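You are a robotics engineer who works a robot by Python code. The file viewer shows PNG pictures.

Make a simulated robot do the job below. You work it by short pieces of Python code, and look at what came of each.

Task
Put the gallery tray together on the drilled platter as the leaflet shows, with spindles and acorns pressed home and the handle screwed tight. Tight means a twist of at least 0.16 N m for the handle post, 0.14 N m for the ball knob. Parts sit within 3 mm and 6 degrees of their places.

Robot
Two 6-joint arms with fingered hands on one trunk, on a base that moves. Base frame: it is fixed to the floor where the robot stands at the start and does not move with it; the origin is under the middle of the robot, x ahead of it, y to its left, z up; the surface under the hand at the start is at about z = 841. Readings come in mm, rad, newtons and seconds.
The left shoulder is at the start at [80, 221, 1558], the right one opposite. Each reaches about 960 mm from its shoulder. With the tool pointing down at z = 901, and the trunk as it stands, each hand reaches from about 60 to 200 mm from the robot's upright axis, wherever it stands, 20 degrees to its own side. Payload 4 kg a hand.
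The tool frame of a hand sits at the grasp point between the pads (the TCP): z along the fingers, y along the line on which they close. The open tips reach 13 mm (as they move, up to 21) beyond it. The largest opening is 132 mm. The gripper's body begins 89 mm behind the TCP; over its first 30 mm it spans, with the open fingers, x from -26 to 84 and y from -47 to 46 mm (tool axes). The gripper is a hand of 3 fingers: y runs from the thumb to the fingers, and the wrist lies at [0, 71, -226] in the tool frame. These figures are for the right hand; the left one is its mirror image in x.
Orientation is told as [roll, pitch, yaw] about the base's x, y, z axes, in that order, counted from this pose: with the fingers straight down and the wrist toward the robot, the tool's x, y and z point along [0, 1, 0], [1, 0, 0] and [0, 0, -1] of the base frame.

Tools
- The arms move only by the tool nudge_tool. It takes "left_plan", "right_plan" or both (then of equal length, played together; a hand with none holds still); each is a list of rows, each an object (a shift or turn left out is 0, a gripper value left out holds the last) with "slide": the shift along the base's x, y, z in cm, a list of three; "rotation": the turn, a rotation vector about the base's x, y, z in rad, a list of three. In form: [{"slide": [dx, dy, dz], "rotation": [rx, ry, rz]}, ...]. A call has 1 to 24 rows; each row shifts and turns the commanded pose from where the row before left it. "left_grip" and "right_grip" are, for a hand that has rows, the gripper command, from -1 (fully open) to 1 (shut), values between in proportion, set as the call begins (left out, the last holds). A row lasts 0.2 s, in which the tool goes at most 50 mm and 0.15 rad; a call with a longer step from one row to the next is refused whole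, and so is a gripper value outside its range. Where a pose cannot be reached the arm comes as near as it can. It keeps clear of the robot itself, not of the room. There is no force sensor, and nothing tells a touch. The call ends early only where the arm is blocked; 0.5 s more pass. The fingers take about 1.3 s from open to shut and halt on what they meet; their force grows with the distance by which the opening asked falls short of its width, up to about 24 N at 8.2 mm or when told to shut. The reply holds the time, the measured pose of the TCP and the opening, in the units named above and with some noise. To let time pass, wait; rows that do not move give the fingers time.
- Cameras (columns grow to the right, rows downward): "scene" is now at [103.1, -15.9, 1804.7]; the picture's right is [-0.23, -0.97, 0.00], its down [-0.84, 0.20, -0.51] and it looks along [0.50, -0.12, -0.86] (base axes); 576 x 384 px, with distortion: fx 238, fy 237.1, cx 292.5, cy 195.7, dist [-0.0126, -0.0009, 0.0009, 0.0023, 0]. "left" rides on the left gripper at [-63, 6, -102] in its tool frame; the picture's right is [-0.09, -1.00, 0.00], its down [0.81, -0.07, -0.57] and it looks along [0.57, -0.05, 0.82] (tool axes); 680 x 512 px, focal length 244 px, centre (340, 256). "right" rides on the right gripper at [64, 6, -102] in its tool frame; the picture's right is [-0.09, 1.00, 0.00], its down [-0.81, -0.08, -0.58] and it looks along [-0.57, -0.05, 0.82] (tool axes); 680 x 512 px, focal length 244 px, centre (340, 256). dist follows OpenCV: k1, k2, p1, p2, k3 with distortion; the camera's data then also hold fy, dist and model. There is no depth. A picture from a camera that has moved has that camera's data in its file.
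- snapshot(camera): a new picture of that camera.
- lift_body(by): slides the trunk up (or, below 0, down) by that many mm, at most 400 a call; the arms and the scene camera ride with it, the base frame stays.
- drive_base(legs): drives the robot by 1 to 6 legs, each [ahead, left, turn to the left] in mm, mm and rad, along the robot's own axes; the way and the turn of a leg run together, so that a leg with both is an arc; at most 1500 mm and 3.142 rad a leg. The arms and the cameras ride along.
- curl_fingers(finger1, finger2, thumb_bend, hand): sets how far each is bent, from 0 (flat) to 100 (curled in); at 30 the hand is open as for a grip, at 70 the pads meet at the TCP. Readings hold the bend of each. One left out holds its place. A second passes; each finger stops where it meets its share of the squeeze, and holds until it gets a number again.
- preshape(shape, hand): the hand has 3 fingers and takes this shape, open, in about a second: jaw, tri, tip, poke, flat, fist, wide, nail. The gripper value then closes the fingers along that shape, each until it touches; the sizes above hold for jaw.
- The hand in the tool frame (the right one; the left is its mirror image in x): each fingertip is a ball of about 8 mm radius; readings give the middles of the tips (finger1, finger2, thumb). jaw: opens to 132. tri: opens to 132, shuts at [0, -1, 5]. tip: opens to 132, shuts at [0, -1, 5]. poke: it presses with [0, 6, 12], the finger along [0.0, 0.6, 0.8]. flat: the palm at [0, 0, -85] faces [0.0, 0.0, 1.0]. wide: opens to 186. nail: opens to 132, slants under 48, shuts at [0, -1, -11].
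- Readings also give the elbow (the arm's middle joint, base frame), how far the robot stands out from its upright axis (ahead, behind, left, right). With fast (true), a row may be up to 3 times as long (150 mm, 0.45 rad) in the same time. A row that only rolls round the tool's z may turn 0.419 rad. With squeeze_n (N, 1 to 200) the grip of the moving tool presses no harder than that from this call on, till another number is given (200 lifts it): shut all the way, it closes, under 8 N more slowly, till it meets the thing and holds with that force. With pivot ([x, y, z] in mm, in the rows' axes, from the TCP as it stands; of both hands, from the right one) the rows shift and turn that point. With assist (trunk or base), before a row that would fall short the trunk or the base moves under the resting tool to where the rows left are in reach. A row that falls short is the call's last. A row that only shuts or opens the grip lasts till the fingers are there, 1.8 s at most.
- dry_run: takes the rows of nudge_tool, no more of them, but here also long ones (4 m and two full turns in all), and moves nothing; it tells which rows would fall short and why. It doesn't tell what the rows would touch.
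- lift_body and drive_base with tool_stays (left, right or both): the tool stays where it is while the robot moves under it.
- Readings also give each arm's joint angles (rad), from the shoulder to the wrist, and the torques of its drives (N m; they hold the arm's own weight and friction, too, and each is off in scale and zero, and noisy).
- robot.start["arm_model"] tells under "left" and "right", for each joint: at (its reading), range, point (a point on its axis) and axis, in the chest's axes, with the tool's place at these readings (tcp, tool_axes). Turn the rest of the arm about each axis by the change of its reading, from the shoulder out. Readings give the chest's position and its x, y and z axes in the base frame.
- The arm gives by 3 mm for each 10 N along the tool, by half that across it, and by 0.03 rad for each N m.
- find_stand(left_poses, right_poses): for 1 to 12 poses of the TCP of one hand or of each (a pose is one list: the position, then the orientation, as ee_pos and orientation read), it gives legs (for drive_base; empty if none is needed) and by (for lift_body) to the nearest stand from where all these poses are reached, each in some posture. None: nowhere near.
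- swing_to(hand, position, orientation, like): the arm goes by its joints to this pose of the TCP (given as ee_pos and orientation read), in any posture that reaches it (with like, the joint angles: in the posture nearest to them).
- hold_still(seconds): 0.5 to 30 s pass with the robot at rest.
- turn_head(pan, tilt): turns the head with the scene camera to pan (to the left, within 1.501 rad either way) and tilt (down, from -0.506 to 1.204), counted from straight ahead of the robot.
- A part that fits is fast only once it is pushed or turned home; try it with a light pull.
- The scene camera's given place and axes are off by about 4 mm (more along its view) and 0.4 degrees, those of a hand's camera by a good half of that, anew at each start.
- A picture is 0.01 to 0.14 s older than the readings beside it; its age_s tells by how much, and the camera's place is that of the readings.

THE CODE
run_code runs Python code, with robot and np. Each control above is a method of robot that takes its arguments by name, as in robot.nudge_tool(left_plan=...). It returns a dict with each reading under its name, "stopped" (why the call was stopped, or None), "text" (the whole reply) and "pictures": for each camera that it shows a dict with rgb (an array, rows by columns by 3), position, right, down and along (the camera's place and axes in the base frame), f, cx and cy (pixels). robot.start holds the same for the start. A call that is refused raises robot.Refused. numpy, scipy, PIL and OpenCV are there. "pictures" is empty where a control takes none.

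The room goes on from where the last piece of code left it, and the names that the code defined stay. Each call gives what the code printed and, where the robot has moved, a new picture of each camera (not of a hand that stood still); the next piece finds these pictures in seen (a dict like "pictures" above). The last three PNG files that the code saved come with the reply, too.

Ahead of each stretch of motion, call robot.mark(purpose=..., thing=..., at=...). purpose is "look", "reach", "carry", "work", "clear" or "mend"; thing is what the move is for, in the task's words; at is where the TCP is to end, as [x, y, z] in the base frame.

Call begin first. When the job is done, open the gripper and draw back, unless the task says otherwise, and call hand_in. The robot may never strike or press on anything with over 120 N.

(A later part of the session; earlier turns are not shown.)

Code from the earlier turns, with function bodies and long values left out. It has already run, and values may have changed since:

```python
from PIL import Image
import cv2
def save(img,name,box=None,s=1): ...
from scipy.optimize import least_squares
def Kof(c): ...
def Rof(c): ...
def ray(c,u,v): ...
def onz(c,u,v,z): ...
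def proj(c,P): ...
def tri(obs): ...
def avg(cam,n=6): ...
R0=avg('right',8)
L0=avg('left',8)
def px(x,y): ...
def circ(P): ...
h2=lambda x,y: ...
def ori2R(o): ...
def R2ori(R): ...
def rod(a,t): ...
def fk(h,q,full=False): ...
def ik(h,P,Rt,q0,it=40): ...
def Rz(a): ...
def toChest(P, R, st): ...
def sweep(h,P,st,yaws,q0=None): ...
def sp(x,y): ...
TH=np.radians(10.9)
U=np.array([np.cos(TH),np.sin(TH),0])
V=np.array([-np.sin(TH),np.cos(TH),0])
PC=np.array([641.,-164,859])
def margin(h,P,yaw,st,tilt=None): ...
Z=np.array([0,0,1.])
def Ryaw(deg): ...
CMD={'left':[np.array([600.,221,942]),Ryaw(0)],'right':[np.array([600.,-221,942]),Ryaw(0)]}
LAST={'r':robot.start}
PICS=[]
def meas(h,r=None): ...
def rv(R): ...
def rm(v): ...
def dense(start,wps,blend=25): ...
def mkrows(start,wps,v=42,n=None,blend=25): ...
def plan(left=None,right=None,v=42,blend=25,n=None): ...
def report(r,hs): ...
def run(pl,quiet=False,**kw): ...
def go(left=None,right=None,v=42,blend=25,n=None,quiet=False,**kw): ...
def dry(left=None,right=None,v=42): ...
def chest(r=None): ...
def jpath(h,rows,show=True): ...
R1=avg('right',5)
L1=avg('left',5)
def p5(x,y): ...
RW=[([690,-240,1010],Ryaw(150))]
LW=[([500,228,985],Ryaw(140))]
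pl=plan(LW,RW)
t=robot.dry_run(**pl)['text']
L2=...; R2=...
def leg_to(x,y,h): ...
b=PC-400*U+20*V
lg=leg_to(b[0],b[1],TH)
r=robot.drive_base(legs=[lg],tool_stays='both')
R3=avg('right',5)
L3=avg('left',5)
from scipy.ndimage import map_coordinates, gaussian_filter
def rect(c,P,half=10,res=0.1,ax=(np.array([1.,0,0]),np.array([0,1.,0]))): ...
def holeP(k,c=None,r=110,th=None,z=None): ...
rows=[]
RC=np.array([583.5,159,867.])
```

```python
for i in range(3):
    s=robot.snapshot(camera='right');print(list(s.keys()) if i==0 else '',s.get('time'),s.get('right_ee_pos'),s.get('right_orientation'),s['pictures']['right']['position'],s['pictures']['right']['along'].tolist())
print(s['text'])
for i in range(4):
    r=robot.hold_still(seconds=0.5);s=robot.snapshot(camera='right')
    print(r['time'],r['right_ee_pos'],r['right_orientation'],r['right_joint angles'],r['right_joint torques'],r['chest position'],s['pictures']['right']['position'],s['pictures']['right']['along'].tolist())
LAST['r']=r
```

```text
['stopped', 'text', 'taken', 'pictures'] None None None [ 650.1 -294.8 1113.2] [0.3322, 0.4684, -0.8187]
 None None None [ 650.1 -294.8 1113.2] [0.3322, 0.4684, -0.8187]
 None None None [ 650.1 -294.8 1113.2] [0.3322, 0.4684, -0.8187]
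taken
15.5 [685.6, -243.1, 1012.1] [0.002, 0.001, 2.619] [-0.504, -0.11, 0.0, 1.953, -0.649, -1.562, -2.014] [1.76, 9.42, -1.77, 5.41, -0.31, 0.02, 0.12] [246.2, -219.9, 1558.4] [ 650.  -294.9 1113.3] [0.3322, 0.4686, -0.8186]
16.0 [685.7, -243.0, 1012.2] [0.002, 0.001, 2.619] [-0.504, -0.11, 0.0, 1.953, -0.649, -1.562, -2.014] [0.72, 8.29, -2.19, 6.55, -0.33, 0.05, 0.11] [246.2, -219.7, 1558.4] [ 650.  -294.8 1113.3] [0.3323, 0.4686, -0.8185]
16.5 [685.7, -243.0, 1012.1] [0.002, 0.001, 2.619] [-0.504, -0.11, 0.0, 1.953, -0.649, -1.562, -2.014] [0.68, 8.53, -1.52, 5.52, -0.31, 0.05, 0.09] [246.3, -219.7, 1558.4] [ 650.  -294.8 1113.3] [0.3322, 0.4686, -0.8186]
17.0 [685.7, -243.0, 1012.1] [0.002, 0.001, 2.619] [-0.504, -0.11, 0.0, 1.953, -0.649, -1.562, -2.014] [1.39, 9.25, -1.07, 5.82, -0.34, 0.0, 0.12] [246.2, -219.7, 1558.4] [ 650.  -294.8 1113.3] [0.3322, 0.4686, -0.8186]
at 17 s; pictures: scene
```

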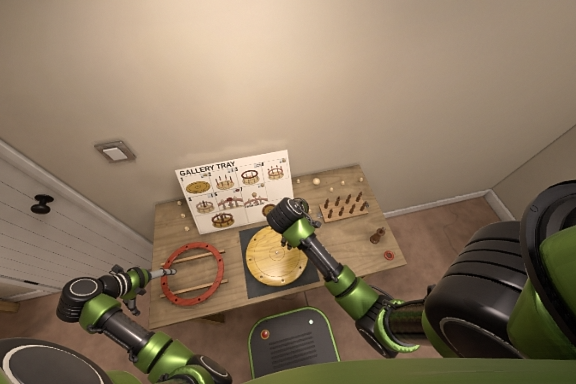

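```python
TP={'R0':(R0,[599.6,-220.5,942.4],[0.001,0.002,0.0]),'R1':(R1,[735.4,-55.0,1088.2],[-0.763,0.0,1.762]),'R2':(R2,[689.6,-241.2,1011.0],[-0.004,-0.004,2.619]),'R3':(R3,[685.7,-243.0,1012.1],[0.002,0.001,2.619]),
'L0':(L0,[599.9,221.3,941.6],[0,-0.003,0]),'L1':(L1,[559.5,267.0,1000.9],[0.001,-0.003,1.763]),'L2':(L2,[498.4,226.5,987.6],[0.002,-0.001,2.438]),'L3':(L3,[496.7,225.9,989.3],[0.006,-0.002,2.439])}
np.set_printoptions(precision=4)
for k,(c,p,o) in TP.items():
    R=ori2R(o);print(k,(R.T@(c['position']-p)).round(2),R.T@c['along'],R.T@c['right'])
np.set_printoptions(precision=2)
def darkc(c,P,half=8):
    # centre of a dark hole on the plane z=P[2]
    P=np.array(P,float)
    for it in range(3):
        im=rect(c,P,half,0.1).astype(float)[...,0];n=im.shape[0];g=(np.arange(n)-n//2)*0.1;X,Y=np.meshgrid(g,g);rr=np.hypot(X,Y)
        bg=np.median(im[(rr>6.3)&(rr<7.8)]);fg=np.percentile(im[rr<3.5],70)
        w=np.clip((bg-im)/(bg-fg)*2-0.5,0,1)*(rr<(7.9 if it==0 else 6.3))
        P[:2]+=[(w*X).sum()/w.sum(),(w*Y).sum()/w.sum()]
    return proj(c,P)[0],2*np.sqrt(w.sum()*0.01/np.pi)
OBS=[]
for nm,c,ks,off in (('R0',R0,(0,4,5,6,7),(0,0,0)),('R2',R2,(0,1,4,5,6,7),(1.5,-2.5,0)),('R3',R3,(0,1,4,5,6,7),(2,-2.5,0)),('L2',L2,(0,1,2,6,7),(1.5,-4.5,0))):
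    for k in ks:
        uv,d=darkc(c,holeP(k)+off);OBS.append((nm,c,'P',k,uv));print(nm,k,uv,round(d,1))
for nm,c,ks in (('L0',L0,range(5)),('L1',L1,range(8)),('L2',L2,range(8)),('L3',L3,range(8))):
    for k in ks:
        uv,d=darkc(c,holeP(k,RC,108.5,np.radians(22)));OBS.append((nm,c,'G',k,uv))
```

```text
R0 [  62.4     7.   -101.55] [-0.5721 -0.0535  0.8184] [-0.0928  0.9957  0.0001]
R1 [  62.78    5.98 -103.19] [-0.5734 -0.0547  0.8174] [-0.0938  0.9956  0.0008]
R2 [  62.9     6.53 -102.23] [-0.5709 -0.0549  0.8192] [-0.0934  0.9956  0.0016]
R3 [  62.86    4.89 -100.98] [-0.5733 -0.0533  0.8176] [-0.0927  0.9957  0.    ]
L0 [ -64.5     6.81 -101.98] [ 0.5725 -0.0551  0.818 ] [-0.0919 -0.9957 -0.0027]
L1 [ -65.71    6.04 -100.95] [ 0.5726 -0.0536  0.8182] [-0.0928 -0.9957 -0.0003]
L2 [ -64.28    5.24 -102.02] [ 0.5715 -0.0532  0.8189] [-0.093  -0.9957  0.0002]
L3 [ -65.05    2.98 -100.29] [ 0.5713 -0.0528  0.819 ] [-0.0938 -0.9956  0.0011]
R0 0 [592.87  23.96] 9.0
R0 4 [240.26 143.69] 9.5
R0 5 [319.25 226.29] 9.5
R0 6 [414.96 235.69] 9.2
R0 7 [514.54 175.4 ] 9.0
R2 0 [343.94 254.03] 8.5
R2 1 [402.01 272.4 ] 8.8
R2 4 [514.66 108.92] 9.0
R2 5 [435.37  65.99] 9.2
R2 6 [342.04 113.27] 9.4
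R2 7 [313.63 196.21] 9.5
R3 0 [343.24 256.54] 8.9
R3 1 [400.92 275.15] 9.1
R3 4 [512.63 113.93] 9.2
R3 5 [433.69  71.86] 9.5
R3 6 [341.3  117.81] 9.5
R3 7 [313.32 199.32] 9.4
L2 0 [662.33 297.02] 8.5
L2 1 [618.71 278.99] 8.4
L2 2 [543.74 298.19] 8.7
L2 6 [593.66 363.29] 8.7
L2 7 [645.24 334.11] 8.4
at 17 s; pictures: none, as the robot has not moved
```

```python
def adj(c,x):
    R=Rof(c).T; R2_=R@rm(x[3:6]/1000)
    d=dict(c);d['position']=np.array(c['position'])+R@x[:3];d['right'],d['down'],d['along']=R2_.T;return d
def fromTCP(nm):
    c,p,o=TP[nm];R=ori2R(o);d=dict(c)
    if nm[0]=='R': t=[62.8,6,-102];al=np.array([-0.5724,-0.054,0.8182]);ri=np.array([-0.0932,0.9956,0.0006])
    else: t=[-64.7,6,-102];al=np.array([0.572,-0.054,0.8185]);ri=np.array([-0.0929,-0.9957,-0.0005])
    d['position']=np.array(p)+R@t;d['along']=R@al;d['right']=R@ri;d['down']=np.cross(d['along'],d['right']);return d
def ba(usetcp):
    def f(x):
        e=[]
        for nm,c,kind,k,uv in OBS:
            cc=adj(fromTCP(nm) if usetcp else c,x[:6] if nm[0]=='R' else x[6:12])
            P=holeP(k,x[12:15],x[20],x[15]) if kind=='P' else holeP(k,x[16:19],x[20],x[19])
            e+=list((proj(cc,P)[0]-uv)/0.3)
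        return np.r_[e,x[:3]/2,x[3:6]/4,x[6:9]/2,x[9:12]/4]
    s=least_squares(f,np.r_[np.zeros(12),PC,TH,RC,np.radians(22),109]);x=s.x
    print('rms px',np.sqrt(np.mean(s.fun[:-12]**2))*0.3,'R',x[:6],'L',x[6:12],'\nplatter',x[12:15],np.degrees(x[15]),'ring',x[16:19],np.degrees(x[19]),'r',x[20])
    print('sd',np.sqrt(np.diag(np.linalg.inv(s.jac.T@s.jac))))
    return x
xa=ba(False);xb=ba(True)
```

```text
rms px 0.551142107611433 R [ 1.54  0.91 -1.06 -2.53 -1.18  0.32] L [-2.78 -2.98  0.58 -4.36  4.49  1.26] 
platter [ 642.33 -165.21  860.53] 10.866983399393469 ring [583.13 158.4  864.02] 22.048519222290068 r 109.26789306798874
sd [0.56 0.9  1.21 1.69 2.12 1.76 0.3  0.88 1.18 1.07 0.93 0.73 0.11 0.13 1.44 0.   0.08 0.09 1.53 0.   0.19]
rms px 0.36444661287793784 R [ 2.02  0.75 -0.77 -1.66 -1.65  1.54] L [-1.13 -1.56 -0.52 -3.48 -0.24  0.03] 
platter [ 641.72 -164.87  860.85] 10.776450505609356 ring [582.07 158.39 866.04] 21.948301670895127 r 109.14441133876996
sd [0.56 0.9  1.21 1.69 2.12 1.76 0.3  0.88 1.18 1.08 0.93 0.73 0.11 0.13 1.44 0.   0.08 0.09 1.53 0.   0.19]
at 17 s; pictures: none, as the robot has not moved
```

```python
MOUNT={'right':(np.array([62.8,6,-102.]),np.array([-0.5724,-0.054,0.8182]),np.array([-0.0932,0.9956,0.0006])),'left':(np.array([-64.7,6,-102.]),np.array([0.572,-0.054,0.8185]),np.array([-0.0929,-0.9957,-0.0005]))}
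CAL={'right':xb[:6].copy(),'left':xb[6:12].copy()}
def camAt(h,p,R,rgb=None,cal=None):
    t,al,ri=MOUNT[h];al=al/np.linalg.norm(al);ri=ri-al*(ri@al);ri/=np.linalg.norm(ri)
    d={'f':244.3,'cx':340.,'cy':256.,'rgb':rgb,'position':np.array(p)+R@t,'along':R@al,'right':R@ri,'down':R@np.cross(al,ri),'h':h,'tp':np.array(p,float),'tR':R}
    return adj(d,CAL[h] if cal is None else cal)
def recal(c,cal=None): 
    d=camAt(c['h'],c['tp'],c['tR'],c['rgb'],cal); d['raw']=c.get('raw'); d['rd']=c.get('rd'); return d
def shot(h,n=4):
    a=avg(h,n);p,R=meas(h);c=camAt(h,p,R,a['rgb']);c['raw']={k:a[k] for k in ('position','right','down','along')};c['rd']={k:v for k,v in LAST['r'].items() if k not in('pictures','text')};PICS.append(c);return c
C={k:camAt('right' if k[0]=='R' else 'left',v[1],ori2R(v[2]),v[0]['rgb']) for k,v in TP.items()}
PC=xb[12:15].copy();TH=xb[15];HR=xb[20]
def gw(w): return float(np.clip(1-2*w/132,-1,1))
print(tri([(C['R2'],*h2(66,285)),(C['R0'],*h2(1275,745))]))
print(onz(C['R2'],*h2(66,285),945),onz(C['R2'],*h2(92,158),945))
for h in ('left','right'): CMD[h][0]=meas(h)[0].copy()
RW=[([789,-393,1000],Ryaw(160))]
pl=plan(None,RW);t=robot.dry_run(**pl)['text'];print(t)
if 'every row' in t:
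    robot.mark(purpose='reach',thing='spindle',at=[789,-393,1000])
    r=run(pl,right_grip=gw(42));print(r['text'])
    C['R4']=shot('right');save(C['R4']['rgb'],'a.png',None,2)
```

```text
(array([ 845.64, -387.69,  928.64]), [array([-0.12,  0.58]), array([-0.73, -0.08])])
[ 828.04 -379.31  945.  ] [ 783.95 -387.99  945.  ]
every row is in reach
right fingertips at the last pose, as now bent (base frame): [[716.0, -379.0, 994.0], [724.0, -356.0, 994.0], [860.0, -418.0, 995.0]]
t=18.9 right pos [ 788.5 -392.8  999.4] err [-0.5  0.2 -0.6] rot err(mrad) [-2.56 -1.19 -1.53] w 38.4 stopped: None
time: 18.9
left_ee_pos: [496.3, 225.5, 989.6]
left_orientation: [0.006, -0.002, 2.439]
left_grip_width: 132.0
left_shape: jaw
left_bend: [30.0, 30.0, 30.0]
left_fingertips: [[-11.6, 74.2, 4.9], [12.0, 73.6, 4.8], [-0.2, -75.4, 3.6]]
left_joint angles: [0.822, -0.199, 0.0, 1.97, 0.712, -1.819, 1.593]
left_joint torques: [-2.22, 5.07, 0.98, 8.38, 0.25, -0.12, -0.14]
left_elbow: [259.2, -22.9, 1183.2]
right_ee_pos: [788.5, -392.8, 999.4]
right_orientation: [0.002, 0.002, 2.791]
right_grip_width: 38.4
right_shape: jaw
right_bend: [60.0, 60.0, 59.0]
right_fingertips: [[11.9, 25.9, 3.7], [-12.0, 25.6, 3.9], [-0.2, -23.1, 2.1]]
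right_joint angles: [0.035, -0.051, 0.0, 1.861, -0.346, -1.196, -2.611]
right_joint torques: [0.51, 9.71, -0.89, 5.78, -0.31, 0.23, 0.18]
right_elbow: [386.1, -420.2, 1183.4]
right joints allow a turn about the tool's z of: [1.396, -0.175]
trunk travel left (down, up): [-811.0, 29.0]
robot x, y, heading: [244.2, -217.4, 0.188]
stands out: [565.0, 290.0, 512.0, 348.0]
chest position: [246.3, -220.1, 1558.4]
chest axes: [[0.982, 0.1891, -0.0012], [-0.1891, 0.982, -0.0003], [0.0011, 0.0005, 1.0]]
head pan, tilt: [-0.234, 1.028]
at 19 s; pictures: scene, right, a.png
```

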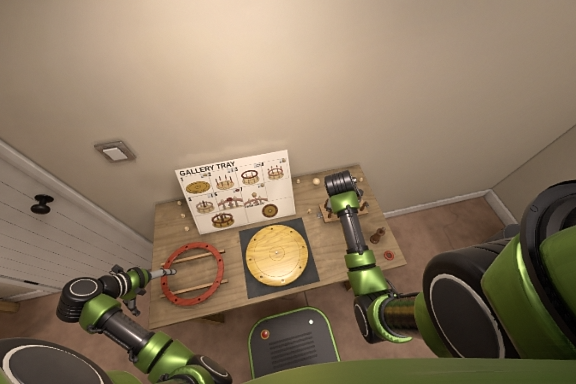

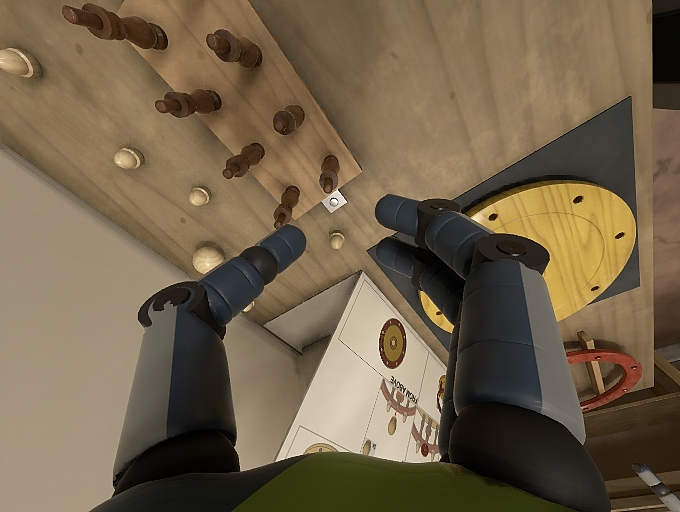

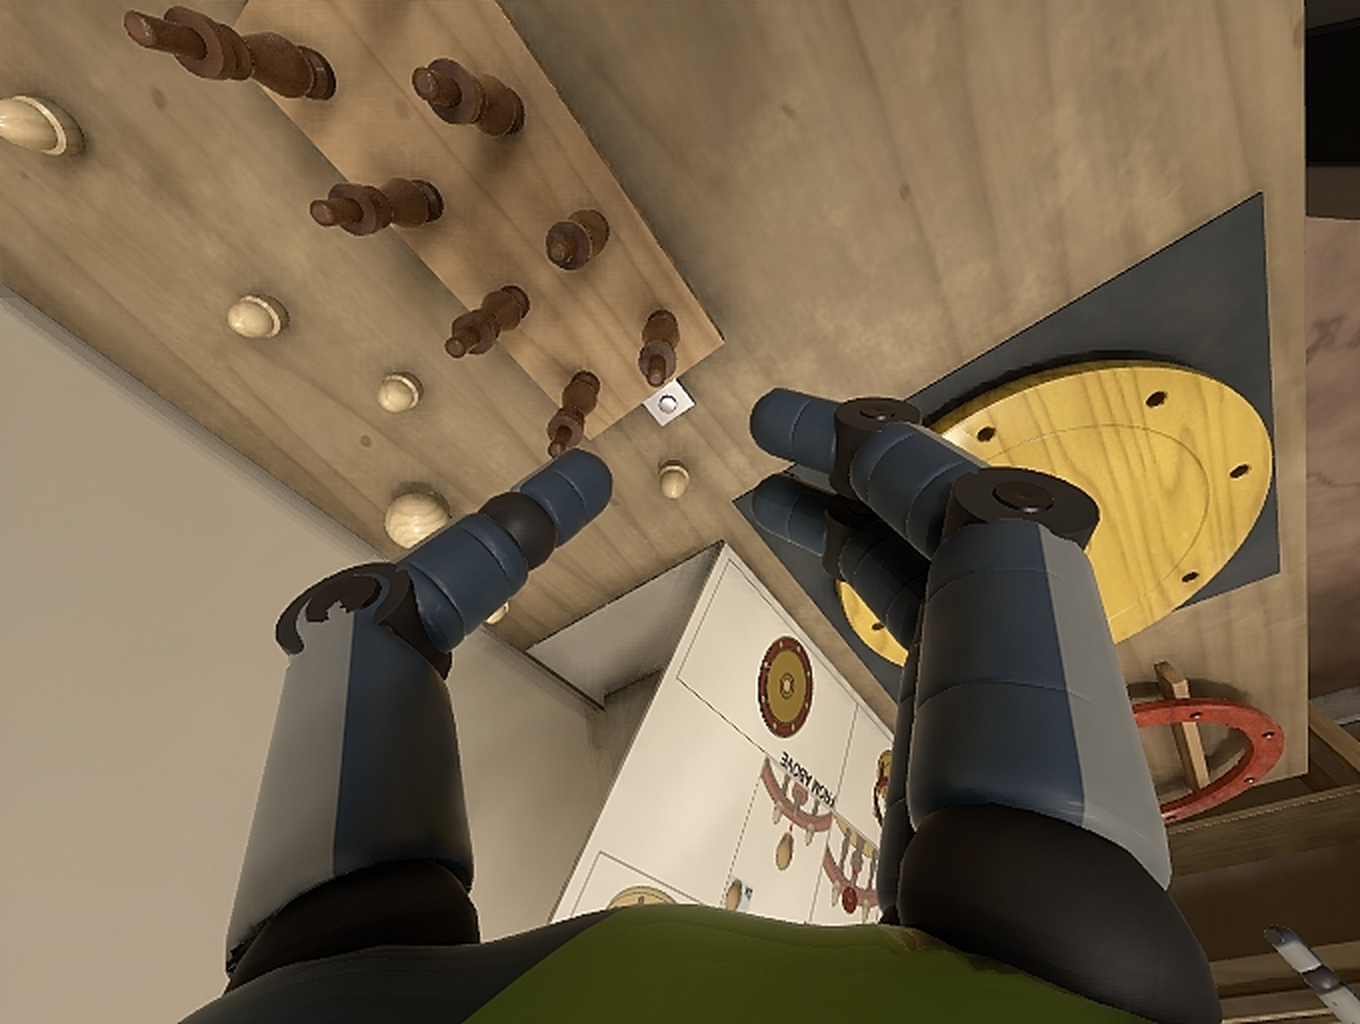

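```python
def toolx(c,u,v,x):
    o=c['tR'].T@(c['position']-c['tp']);d=c['tR'].T@ray(c,u,v);return o+d*(x-o[0])/d[0]
c=C['R4']
print('DIP',toolx(c,*h2(878,412),21),'PIP',toolx(c,*h2(1025,497),24),'tip1',toolx(c,*h2(785,423),12),'tip2',toolx(c,*h2(782,504),-12),'thumb',toolx(c,*h2(579,482),0),'thDIP',toolx(c,*h2(520,528),0),'thPIP',toolx(c,*h2(335,597),12))
c=C['R2'];print('open DIP',toolx(c,*h2(1040,410),21),'PIP',toolx(c,*h2(1097,510),24))
save(C['R4']['rgb'],'a.png',(50,0,370,240),5)
save(C['R2']['rgb'],'b.png',(0,0,220,180),7)
```

```text
DIP [ 21.    41.78 -15.84] PIP [ 24.    48.54 -50.8 ] tip1 [12.   27.42  1.57] tip2 [-12.    27.58   3.28] thumb [  0.   -24.     2.83] thDIP [  0.   -34.34 -15.28] thPIP [ 12.   -52.28 -47.16]
open DIP [ 21.    68.7  -20.82] PIP [ 24.    54.86 -54.56]
at 19 s; pictures: a.png, b.png
```

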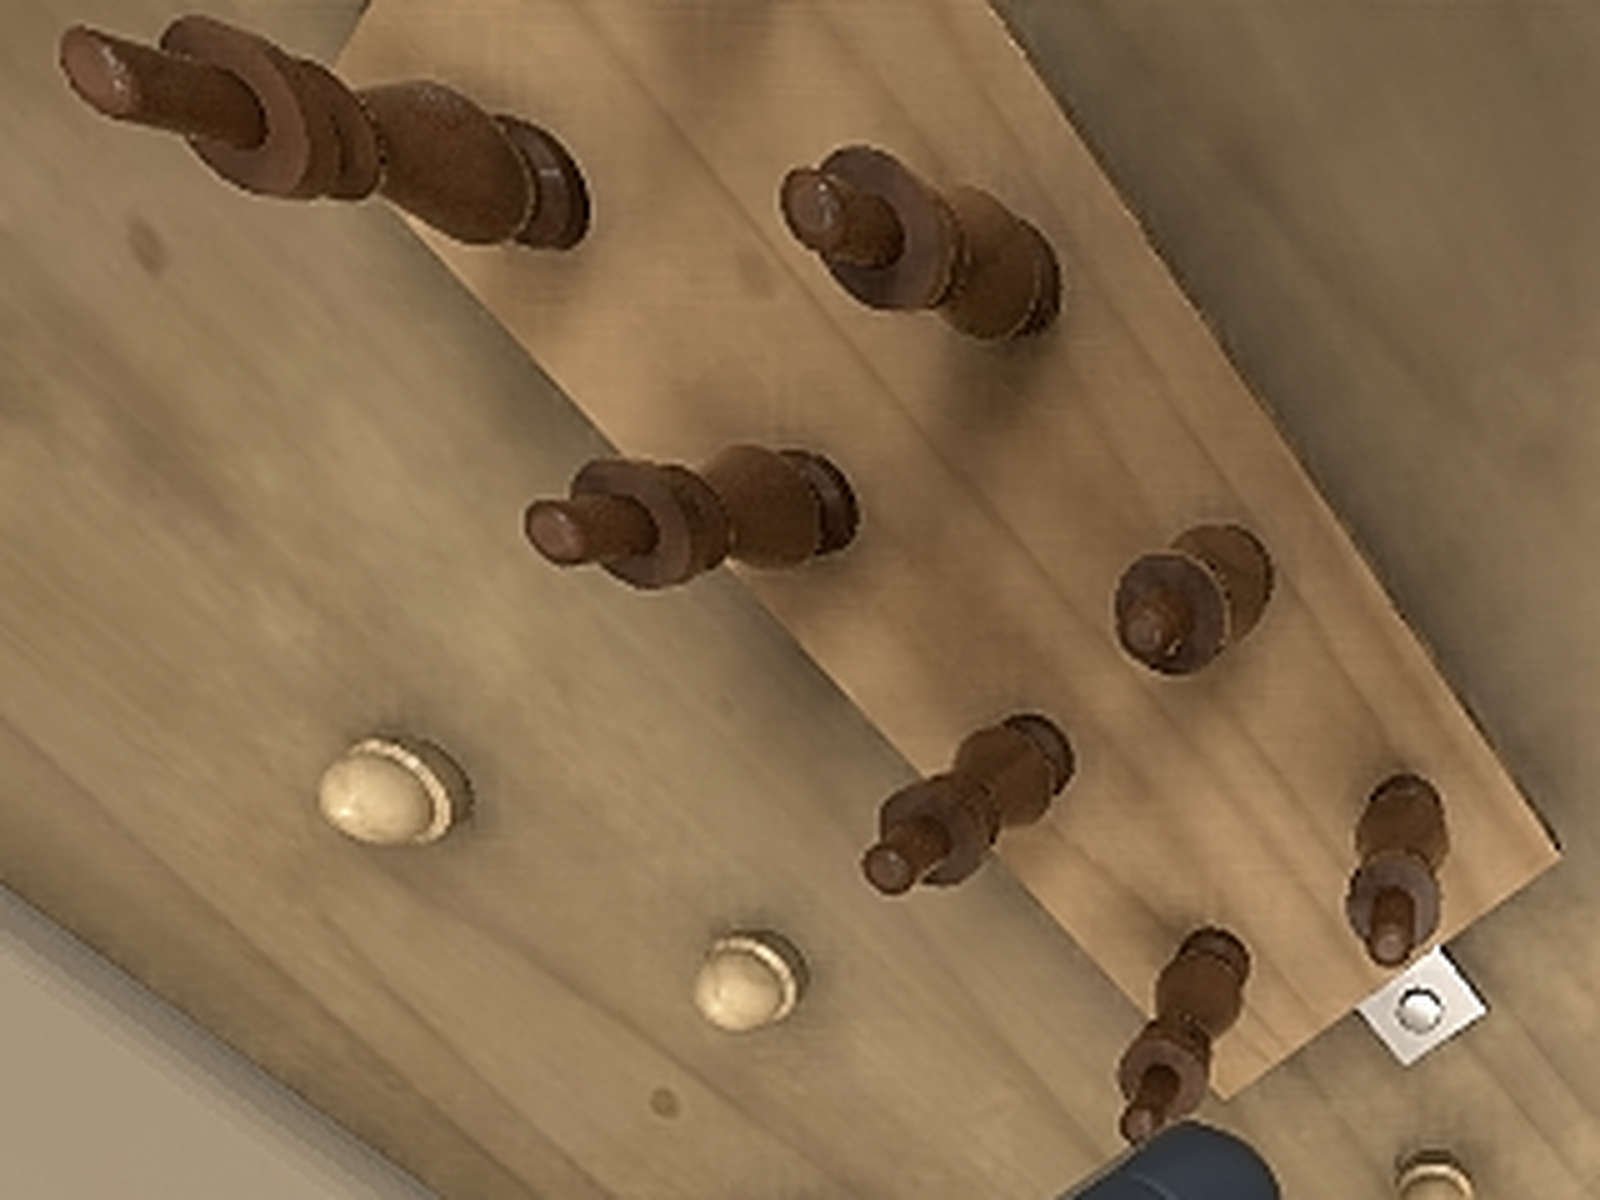

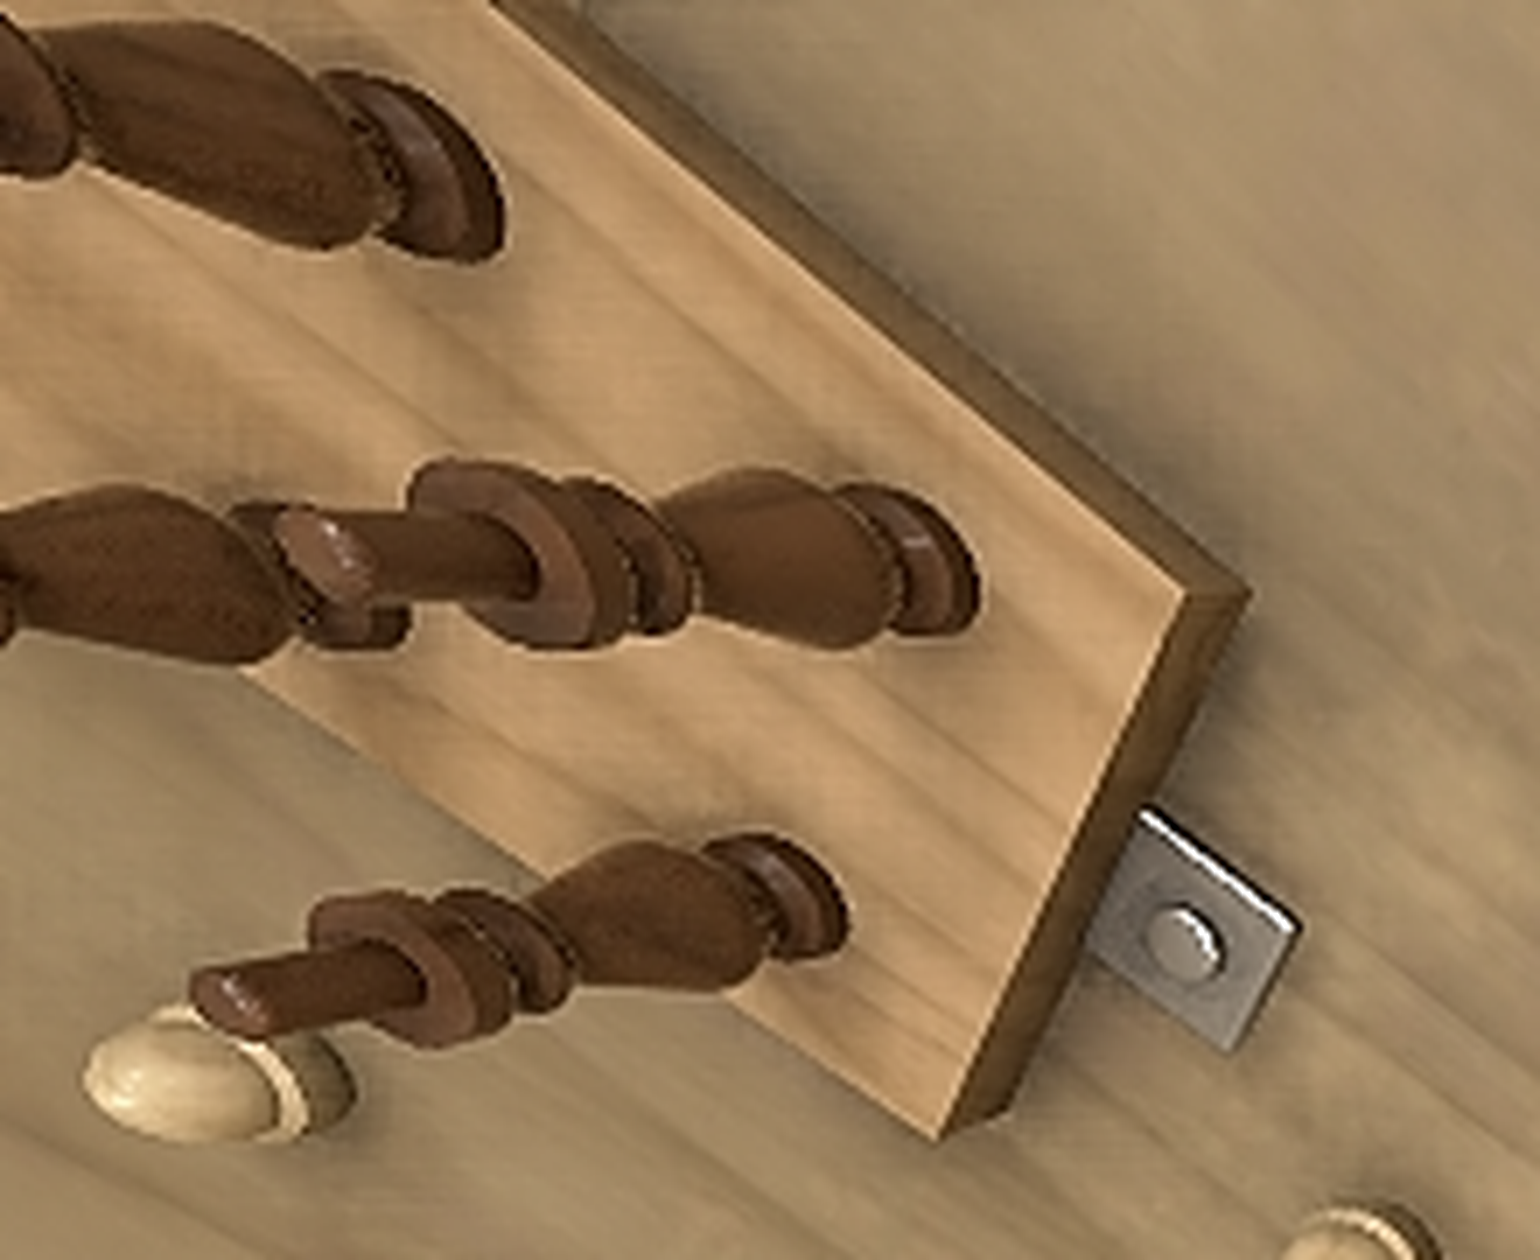

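```python
def zz(x,y,x0,y0,s): return (x0+(x+0.5)/s-0.5,y0+(y+0.5)/s-0.5)
a4=lambda x,y:zz(x,y,50,0,5); a2=lambda x,y:zz(x,y,0,0,7)
TIE={'f1':[('R4',*a4(1389,942)),('R2',*a2(322,553))],'b1':[('R4',*a4(1140,1122)),('R2',*a2(226,1001)),('R0',*zz(1188,609,340,220,4))],
 'rk1':[('R4',*a4(1561,853)),('R2',*a2(1184,595))],'rk2':[('R4',*a4(1226,1099)),('R2',*a2(940,1141)),('R0',*zz(1033,280,340,220,4))],
 'b2':[('R4',*a4(887,871)),('R0',*zz(1106,716,340,220,4))],'bolt':[('R4',*a4(1418,1012)),('R2',*a2(1180,943))]}
for k,v in TIE.items(): print(k,tri([(C[n],u,w) for n,u,w in v]))
HO=[(nm,kind,k,uv) for nm,c,kind,k,uv in OBS]
for k in (3,4,5,6):
    uv,d=darkc(C['R4'],holeP(k,PC,HR));HO.append(('R4','P',k,uv));print(k,uv,onz(C['R4'],*uv,PC[2])-holeP(k,PC,HR))
def side(c,P,z0,z1,half=16,res=0.1):
    d=np.array(P[:2])-c['position'][:2];d/=np.linalg.norm(d);e=np.array([d[1],-d[0],0])
    gx=np.arange(-half,half+res/2,res);gz=np.arange(z1,z0,-res);X,Zz=np.meshgrid(gx,gz)
    W=np.array([P[0],P[1],0])+X[...,None]*e+Zz[...,None]*Z
    uv=proj(c,W.reshape(-1,3)).reshape(*X.shape,2).astype(np.float32)
    im=cv2.remap(c['rgb'],uv[...,0],uv[...,1],cv2.INTER_CUBIC).copy()
    for z in range(int(np.ceil(z0/5)*5),int(z1),5):
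        y=int((z1-z)/res);cv2.line(im,(0,y),(14,y),(0,255,255),1)
        if z%10==0: cv2.putText(im,str(z),(16,y+4),0,0.4,(0,255,255),1)
    for x in range(-15,16,5): cv2.line(im,(int((x+half)/res),0),(int((x+half)/res),12 if x else 25),(0,255,255),1)
    return im
b1=tri([(C[n],u,w) for n,u,w in TIE['b1']])[0];f1=tri([(C[n],u,w) for n,u,w in TIE['f1']])[0]
Image.fromarray(np.hstack([side(C['R0'],b1,835,945),side(C['R2'],b1,835,945),side(C['R2'],f1,835,945),side(C['R4'],f1,835,945)])).save('a.png')
```

```text
f1 (array([ 795.12, -396.92,  929.88]), [array([-0.42,  0.81]), array([ 0.03, -1.16])])
b1 (array([ 845.03, -387.6 ,  928.68]), [array([-0.72,  0.81]), array([ 1.21, -0.17]), array([-0.73,  0.31])])
rk1 (array([ 771.41, -376.21,  855.91]), [array([-0.49,  0.87]), array([ 0.08, -1.22])])
rk2 (array([ 859.33, -358.9 ,  855.91]), [array([-0.16,  0.36]), array([ 0.1 , -0.67]), array([ 0.31, -0.05])])
b2 (array([ 854.07, -436.47,  928.68]), [array([-0.05,  0.11]), array([-0.13, -0.02])])
bolt (array([ 813.13, -355.78,  847.05]), [array([-0.12,  0.23]), array([ 0.05, -0.29])])
3 [594.53 288.07] [-0.49 -0.27  0.  ]
4 [619.32 235.23] [-0.2  -0.03  0.  ]
5 [577.67 199.18] [-0.37  0.38  0.  ]
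6 [492.61 216.68] [-0.62  0.56  0.  ]
at 19 s; pictures: a.png
```

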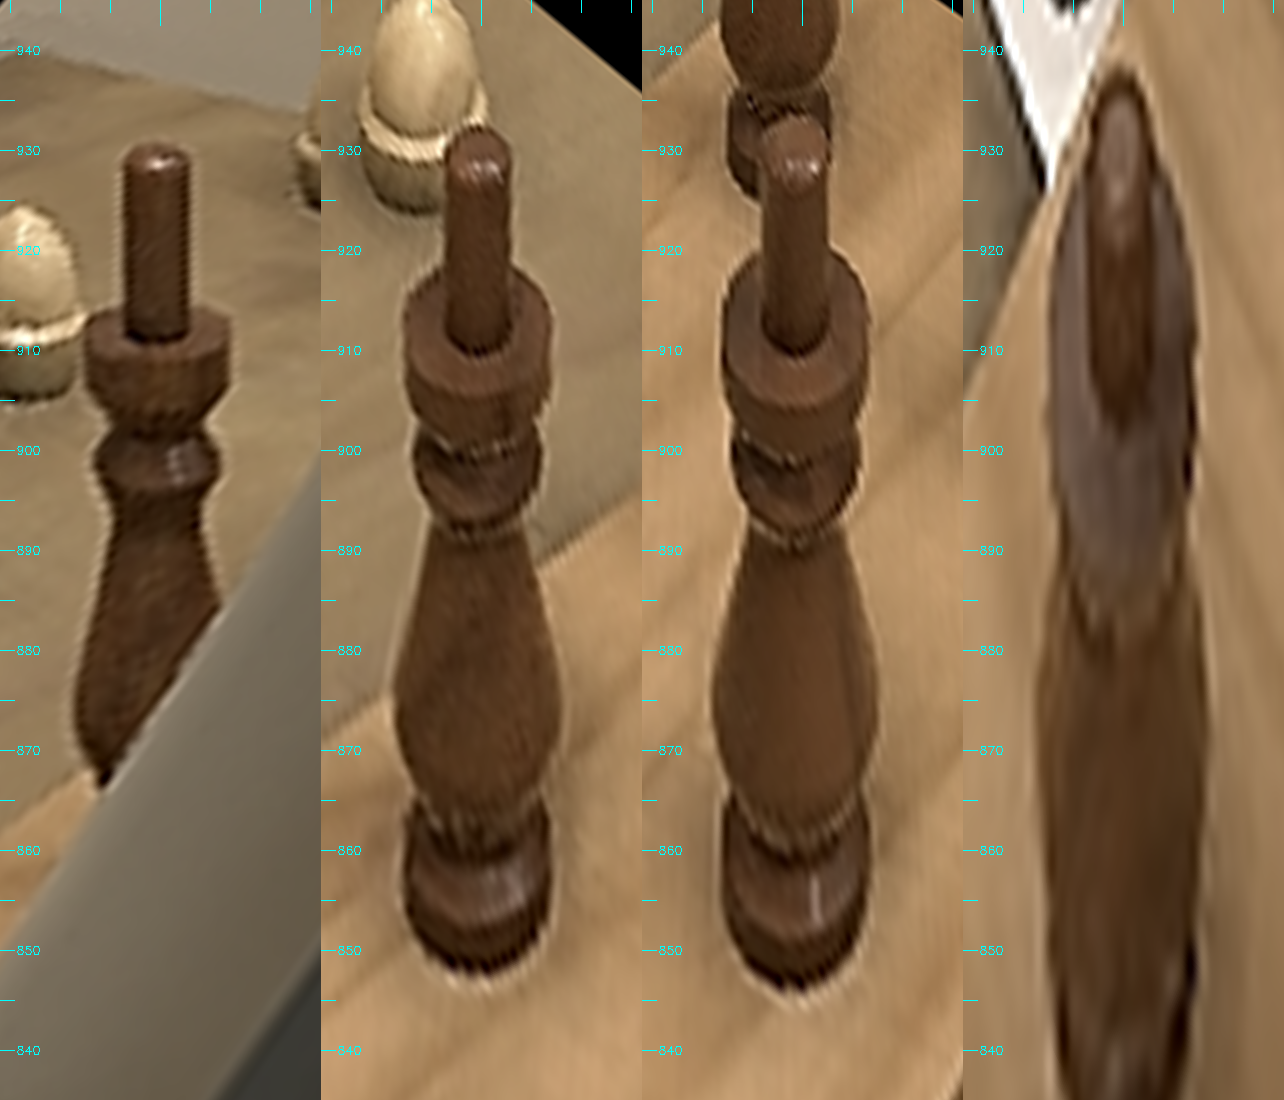

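```python
def crop(c,box,s,pts=(),lines=(),gain=1.0):
    im=Image.fromarray(np.clip(c['rgb']*float(gain),0,255).astype(np.uint8)).crop(box);im=np.array(im.resize((int(im.width*s),int(im.height*s)),Image.BICUBIC))
    T=lambda uv:((np.array(uv)-box[:2]+0.5)*s-0.5)
    for L in lines: cv2.polylines(im,[(T(L)*16).round().astype(np.int32)],False,(0,255,0),1,cv2.LINE_AA,4)
    for p in pts: cv2.circle(im,tuple((T(p)*16).round().astype(int)),24,(0,255,255),-1,cv2.LINE_AA,4)
    return im
def sph(c,P,r):
    d=np.array(P)-c['position'];D=np.linalg.norm(d);d/=D;a=np.cross(d,[0.3,0.5,0.8]);a/=np.linalg.norm(a);b=np.cross(d,a)
    t=np.linspace(0,2*np.pi,60);return proj(c,P-d*r*r/D+r*np.sqrt(1-r*r/D/D)*(np.cos(t)[:,None]*a+np.sin(t)[:,None]*b))
def tw(c,p): return c['tp']+c['tR']@np.array(p,float)
c=C['R4'];tips=[[11.9, 25.9, 3.7], [-12.0, 25.6, 3.9], [-0.2, -23.1, 2.1]]
im=crop(c,(250,175,450,295),7,lines=[sph(c,tw(c,t),8) for t in tips],gain=1.5)
Image.fromarray(im).save('a.png')
c=C['R2'];tips=[[12.8, 74.0, 5.4], [-10.8, 73.8, 4.8], [0.7, -74.9, 4.1]]
Image.fromarray(np.hstack([crop(c,b,7,lines=[sph(c,tw(c,t),8) for t in tips],gain=1.5) for b in ((145,175,245,295),(450,175,550,295))])).save('b.png')
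TIE2={'matA':[('R0',*h2(570,563)),('R2',*h2(760,-20))],'matB':[('R0',*h2(1142,433)),('R2',*h2(475,382)),('R4',*h2(733,498))],'matC':[('R2',*h2(1173,368)),('R4',*h2(1280,571))],'matA2':[('R0',*h2(570,563)),('R4',*h2(1263,192))]}
for k,v in list(TIE2.items())[1:]: print(k,tri([(C[n],u,w) for n,u,w in v]))
A=tri([(C[n],u,w) for n,u,w in TIE['rk1']])[0]
for z in (839,841,843): print(z,zz(*(proj(C['R2'],[A[0],A[1],z])[0]),0,0,1), a2(1251,591),proj(C['R2'],A), a2(1184,595))
```

```text
matB (array([ 805.85, -277.2 ,  841.  ]), [array([-2.71,  0.6 ]), array([ 0.01, -0.19]), array([-0.74,  1.42])])
matC (array([475.97, -52.12, 839.84]), [array([ 0.56, -0.57]), array([-0.56,  0.31])])
matA2 (array([ 529.57, -329.31,  841.47]), [array([-0.01,  0.01]), array([-0.02,  0.01])])
839 (np.float64(179.2698066086429), np.float64(83.29486309512012)) (178.28571428571428, 84.0) [[168.8   83.35]] (168.71428571428572, 84.57142857142857)
841 (np.float64(178.09892818807862), np.float64(83.3013804220891)) (178.28571428571428, 84.0) [[168.8   83.35]] (168.71428571428572, 84.57142857142857)
843 (np.float64(176.9107563380513), np.float64(83.30799400750146)) (178.28571428571428, 84.0) [[168.8   83.35]] (168.71428571428572, 84.57142857142857)
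at 19 s; pictures: a.png, b.png
```

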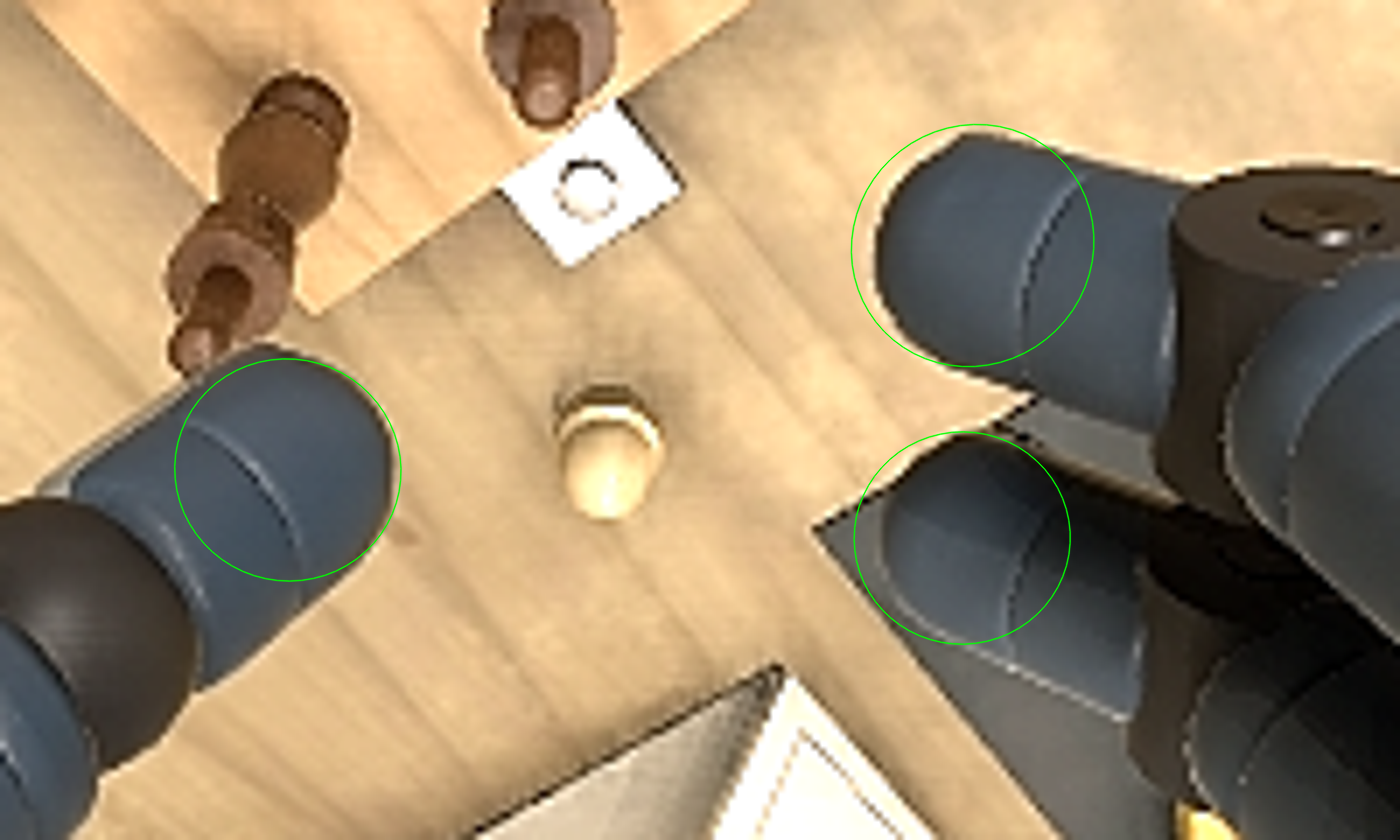

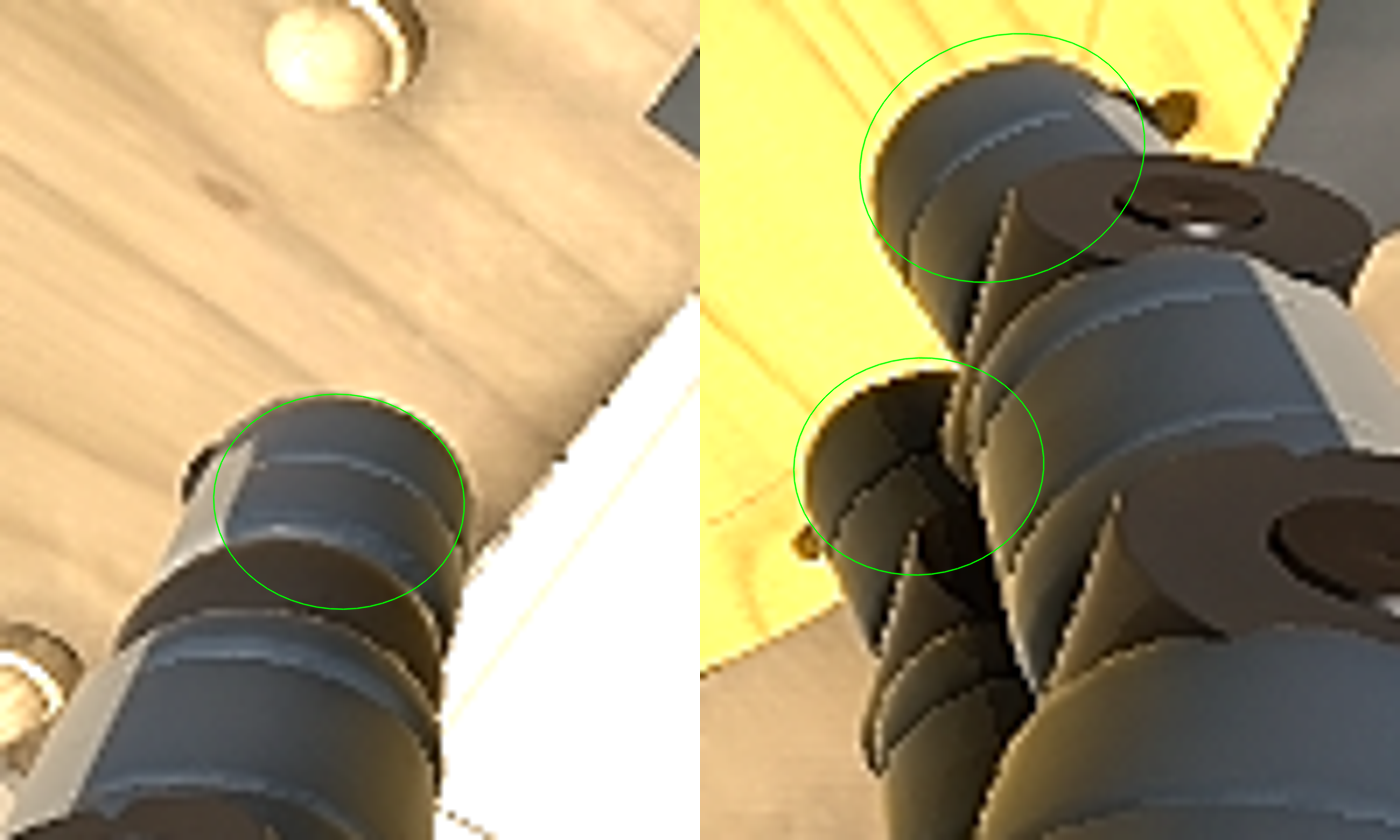

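```python
SPROF=np.array([(0,7.5),(4,7.5),(7,5.0),(9,5.0),(12,6.6),(16,8.0),(20,8.25),(25,7.5),(31,6.0),(38,4.5),(40,5.2),(42.5,6.3),(45,5.2),(47,4.6),(51,7.5),(56.5,7.5),(56.51,3.45),(72,3.45),(73,2.6)])
def basis(a):
    e1=np.cross(a,[0.0,1,0.01]);e1/=np.linalg.norm(e1);return e1,np.cross(a,e1)
def densify(prof,st=0.7):
    o=[]
    for p,q in zip(prof[:-1],prof[1:]):
        n=max(1,int(np.ceil(abs(q[0]-p[0])/st)))
        o+=[p+(q-p)*i/n for i in range(n)]
    return np.array(o+[prof[-1]])
def surf(B,a,zs,rs,ts):
    e1,e2=basis(a);return B+zs[:,None]*a+rs[:,None]*(np.cos(ts)[:,None]*e1+np.sin(ts)[:,None]*e2)
def contour(c,B,a,prof,S=8,step=1.0):
    pr=densify(prof);t=np.linspace(0,2*np.pi,72,endpoint=False)
    zs=np.repeat(pr[:,0],72);rs=np.repeat(pr[:,1],72);ts=np.tile(t,len(pr))
    uv=proj(c,surf(B,a,zs,rs,ts));lo=np.floor(uv.min(0))-3;hi=np.ceil(uv.max(0))+3
    m=np.zeros(((hi-lo)[::-1]*S).astype(int),np.uint8);q=((uv-lo)*S).reshape(len(pr),72,2)
    for i in range(len(pr)-1): cv2.fillConvexPoly(m,cv2.convexHull(np.vstack([q[i],q[i+1]]).round().astype(np.int32)),1)
    ct=max(cv2.findContours(m,cv2.RETR_EXTERNAL,cv2.CHAIN_APPROX_NONE)[0],key=len)[:,0].astype(float)
    from scipy.ndimage import gaussian_filter1d
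    sm=gaussian_filter1d(ct,6,axis=0,mode='wrap');tg=np.roll(sm,-3,0)-np.roll(sm,3,0);tg/=np.linalg.norm(tg,axis=1)[:,None]+1e-9
    nr=np.c_[-tg[:,1],tg[:,0]]
    tp=(sm+nr*4).round().astype(int)
    if m[tp[:,1],tp[:,0]].mean()>0.5: nr=-nr
    k=np.arange(0,len(ct),int(S*step));pts=sm[k]/S+lo
    from scipy.spatial import cKDTree
    j=cKDTree(uv).query(pts)[1]
    return pts,nr[k],zs[j],rs[j],ts[j]
def edges(c,pts,nr,rng,sign=1,chan=None):
    img=c['rgb'].astype(float)
    g=(img@np.array(chan if chan is not None else [0.4,0.6,0]))
    s=np.arange(-rng-1,rng+1.01,0.125);P=pts[:,None]+s[None,:,None]*nr[:,None]
    v=map_coordinates(g,[P[...,1],P[...,0]],order=3,mode='nearest');d=(v[:,8:]-v[:,:-8]);s2=s[4:-4]
    d=d*sign if sign else np.abs(d)
    sc=d*np.exp(-0.5*(s2/(rng*0.9))**2)
    j=sc.argmax(1);i=np.arange(len(j));ok=(j>1)&(j<len(s2)-2)&(pts[:,0]>2)&(pts[:,0]<677)&(pts[:,1]>2)&(pts[:,1]<509)
    return s2[j],d[i,j]*ok
def fingermask(c,pts,grow=1.5):
    # True where a picture point lies on a fingertip link
    m=np.zeros(len(pts),bool);rd=c.get('rd')
    if rd is None: return m
    for i,t in enumerate(rd[c['h']+'_fingertips']):
        t=np.array(t);sg=1 if i<2 else -1
        for s in (0,7,14,22):
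            P=tw(c,t+s*np.array([0,0.65*sg,-0.76]));D=(P-c['position'])@c['along']
            m|=np.linalg.norm(pts-proj(c,P)[0],axis=1)<(8+grow)*c['f']/D
    return m
def fitrev(cs,B,a,prof,prior=None,sign=1,chan=None,thr=14,rngs=(4,3,2,1.5),zr=None,fm=True):
    # B base point, a axis; prior(B,a)->residuals
    B=np.array(B,float);a=np.array(a,float);cs=cs if isinstance(cs,list) else [cs]
    for rng in rngs:
        D=[]
        for c in cs:
            pts,nr,zs,rs,ts=contour(c,B,a,prof);s,st=edges(c,pts,nr,rng,sign,chan);ok=st>thr
            if fm: ok&=~fingermask(c,pts)
            if zr is not None: ok&=(zs>=zr[0])&(zs<=zr[1])
            D.append((c,(pts+s[:,None]*nr)[ok],nr[ok],zs[ok],rs[ok],ts[ok]))
        def pose(x):
            aa=a+np.array([x[3],x[4],0])/50;return B+x[:3],aa/np.linalg.norm(aa)
        def f(x):
            b,aa=pose(x)
            e=[((proj(c,surf(b,aa,zs,rs,ts))-E)*nr).sum(1)+x[5] for c,E,nr,zs,rs,ts in D if len(E)]
            e=np.concatenate(e)/0.6; e=np.sign(e)*np.sqrt(np.log1p(2*e*e)/2)
            return np.r_[e,x[5]/0.3,prior(b,aa) if prior else []]
        so=least_squares(f,np.zeros(6));B,a=pose(so.x)
    n=sum(len(d[1]) for d in D)
    return B,a,dict(n=n,rms=float(np.sqrt(np.mean(so.fun[:n]**2))*0.6),bias=so.x[5],E=[d[1] for d in D],sd=np.sqrt(np.diag(np.linalg.pinv(so.jac.T@so.jac))))
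def showfit(c,B,a,prof,info=None,s=8,pad=14,extra=(),i=0):
    pts=contour(c,B,a,prof)[0];lo=np.floor(pts.min(0)).astype(int)-pad;hi=np.ceil(pts.max(0)).astype(int)+pad
    return crop(c,(lo[0],lo[1],hi[0],hi[1]),s,pts=info['E'][i] if info else (),lines=[np.vstack([pts,pts[:1]])]+list(extra),gain=1.25)
def tile(ims,name,W=1500):
    rows=[[]];w=0
    for im in ims:
        if w+im.shape[1]>W and rows[-1]: rows.append([]);w=0
        rows[-1].append(im);w+=im.shape[1]
    W=max(sum(i.shape[1] for i in r) for r in rows);out=[]
    for r in rows:
        H=max(i.shape[0] for i in r);o=np.zeros((H,W,3),np.uint8);x=0
        for i in r: o[:i.shape[0],x:x+i.shape[1]]=i;x+=i.shape[1]
        out.append(o)
    Image.fromarray(np.vstack(out)).save(name)
tops=dict(f1=(1389,942),f2=(1145,628),f3=(815,207),b1=(1140,1122),b2=(887,871),b3=(555,532),b4=(92,75))
SP={};ims=[]
for k,p in tops.items():
    T=onz(C['R4'],*a4(*p),929)
    B,a,inf=fitrev(C['R4'],T-73*Z,Z,SPROF,prior=lambda b,a:np.r_[(b[2]-856)/0.3,a[:2]/0.02],thr=10)
    SP[k]=B+54*a;print(k,T,B,a*1000,inf['n'],round(inf['rms'],2),round(inf['bias'],2),'collar',SP[k]);ims.append(showfit(C['R4'],B,a,SPROF,inf,6,6))
tile(ims,'a.png')
```

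```text
f1 [ 794.75 -397.06  929.  ] [ 795.14 -396.68  856.  ] [   0.1    1.9 1000. ] 89 0.21 0.03 collar [ 795.14 -396.58  910.  ]
f2 [ 803.99 -446.37  929.  ] [ 804.5  -446.06  856.  ] [  -1.76    1.39 1000.  ] 85 0.22 0.06 collar [ 804.41 -445.99  910.  ]
f3 [ 813.43 -495.41  929.  ] [ 813.92 -495.37  855.99] [   1.62   -1.56 1000.  ] 135 0.26 0.03 collar [ 814.   -495.45  909.99]
b1 [ 843.95 -388.07  929.  ] [ 844.44 -387.39  856.  ] [   0.54    1.84 1000.  ] 96 0.2 -0.06 collar [ 844.47 -387.29  910.  ]
b2 [ 853.82 -436.54  929.  ] [ 853.74 -436.64  856.  ] [  5.36   1.8  999.98] 111 0.23 -0.04 collar [ 854.03 -436.54  909.99]
b3 [ 862.93 -486.02  929.  ] [ 863.1  -485.9   855.99] [  7.46  -1.45 999.97] 152 0.23 -0.05 collar [ 863.5  -485.98  909.99]
b4 [ 873.34 -535.44  929.  ] [ 872.61 -535.1   856.01] [  7.84  -7.52 999.94] 235 0.28 -0.01 collar [ 873.03 -535.5   910.01]
at 19 s; pictures: a.png
```

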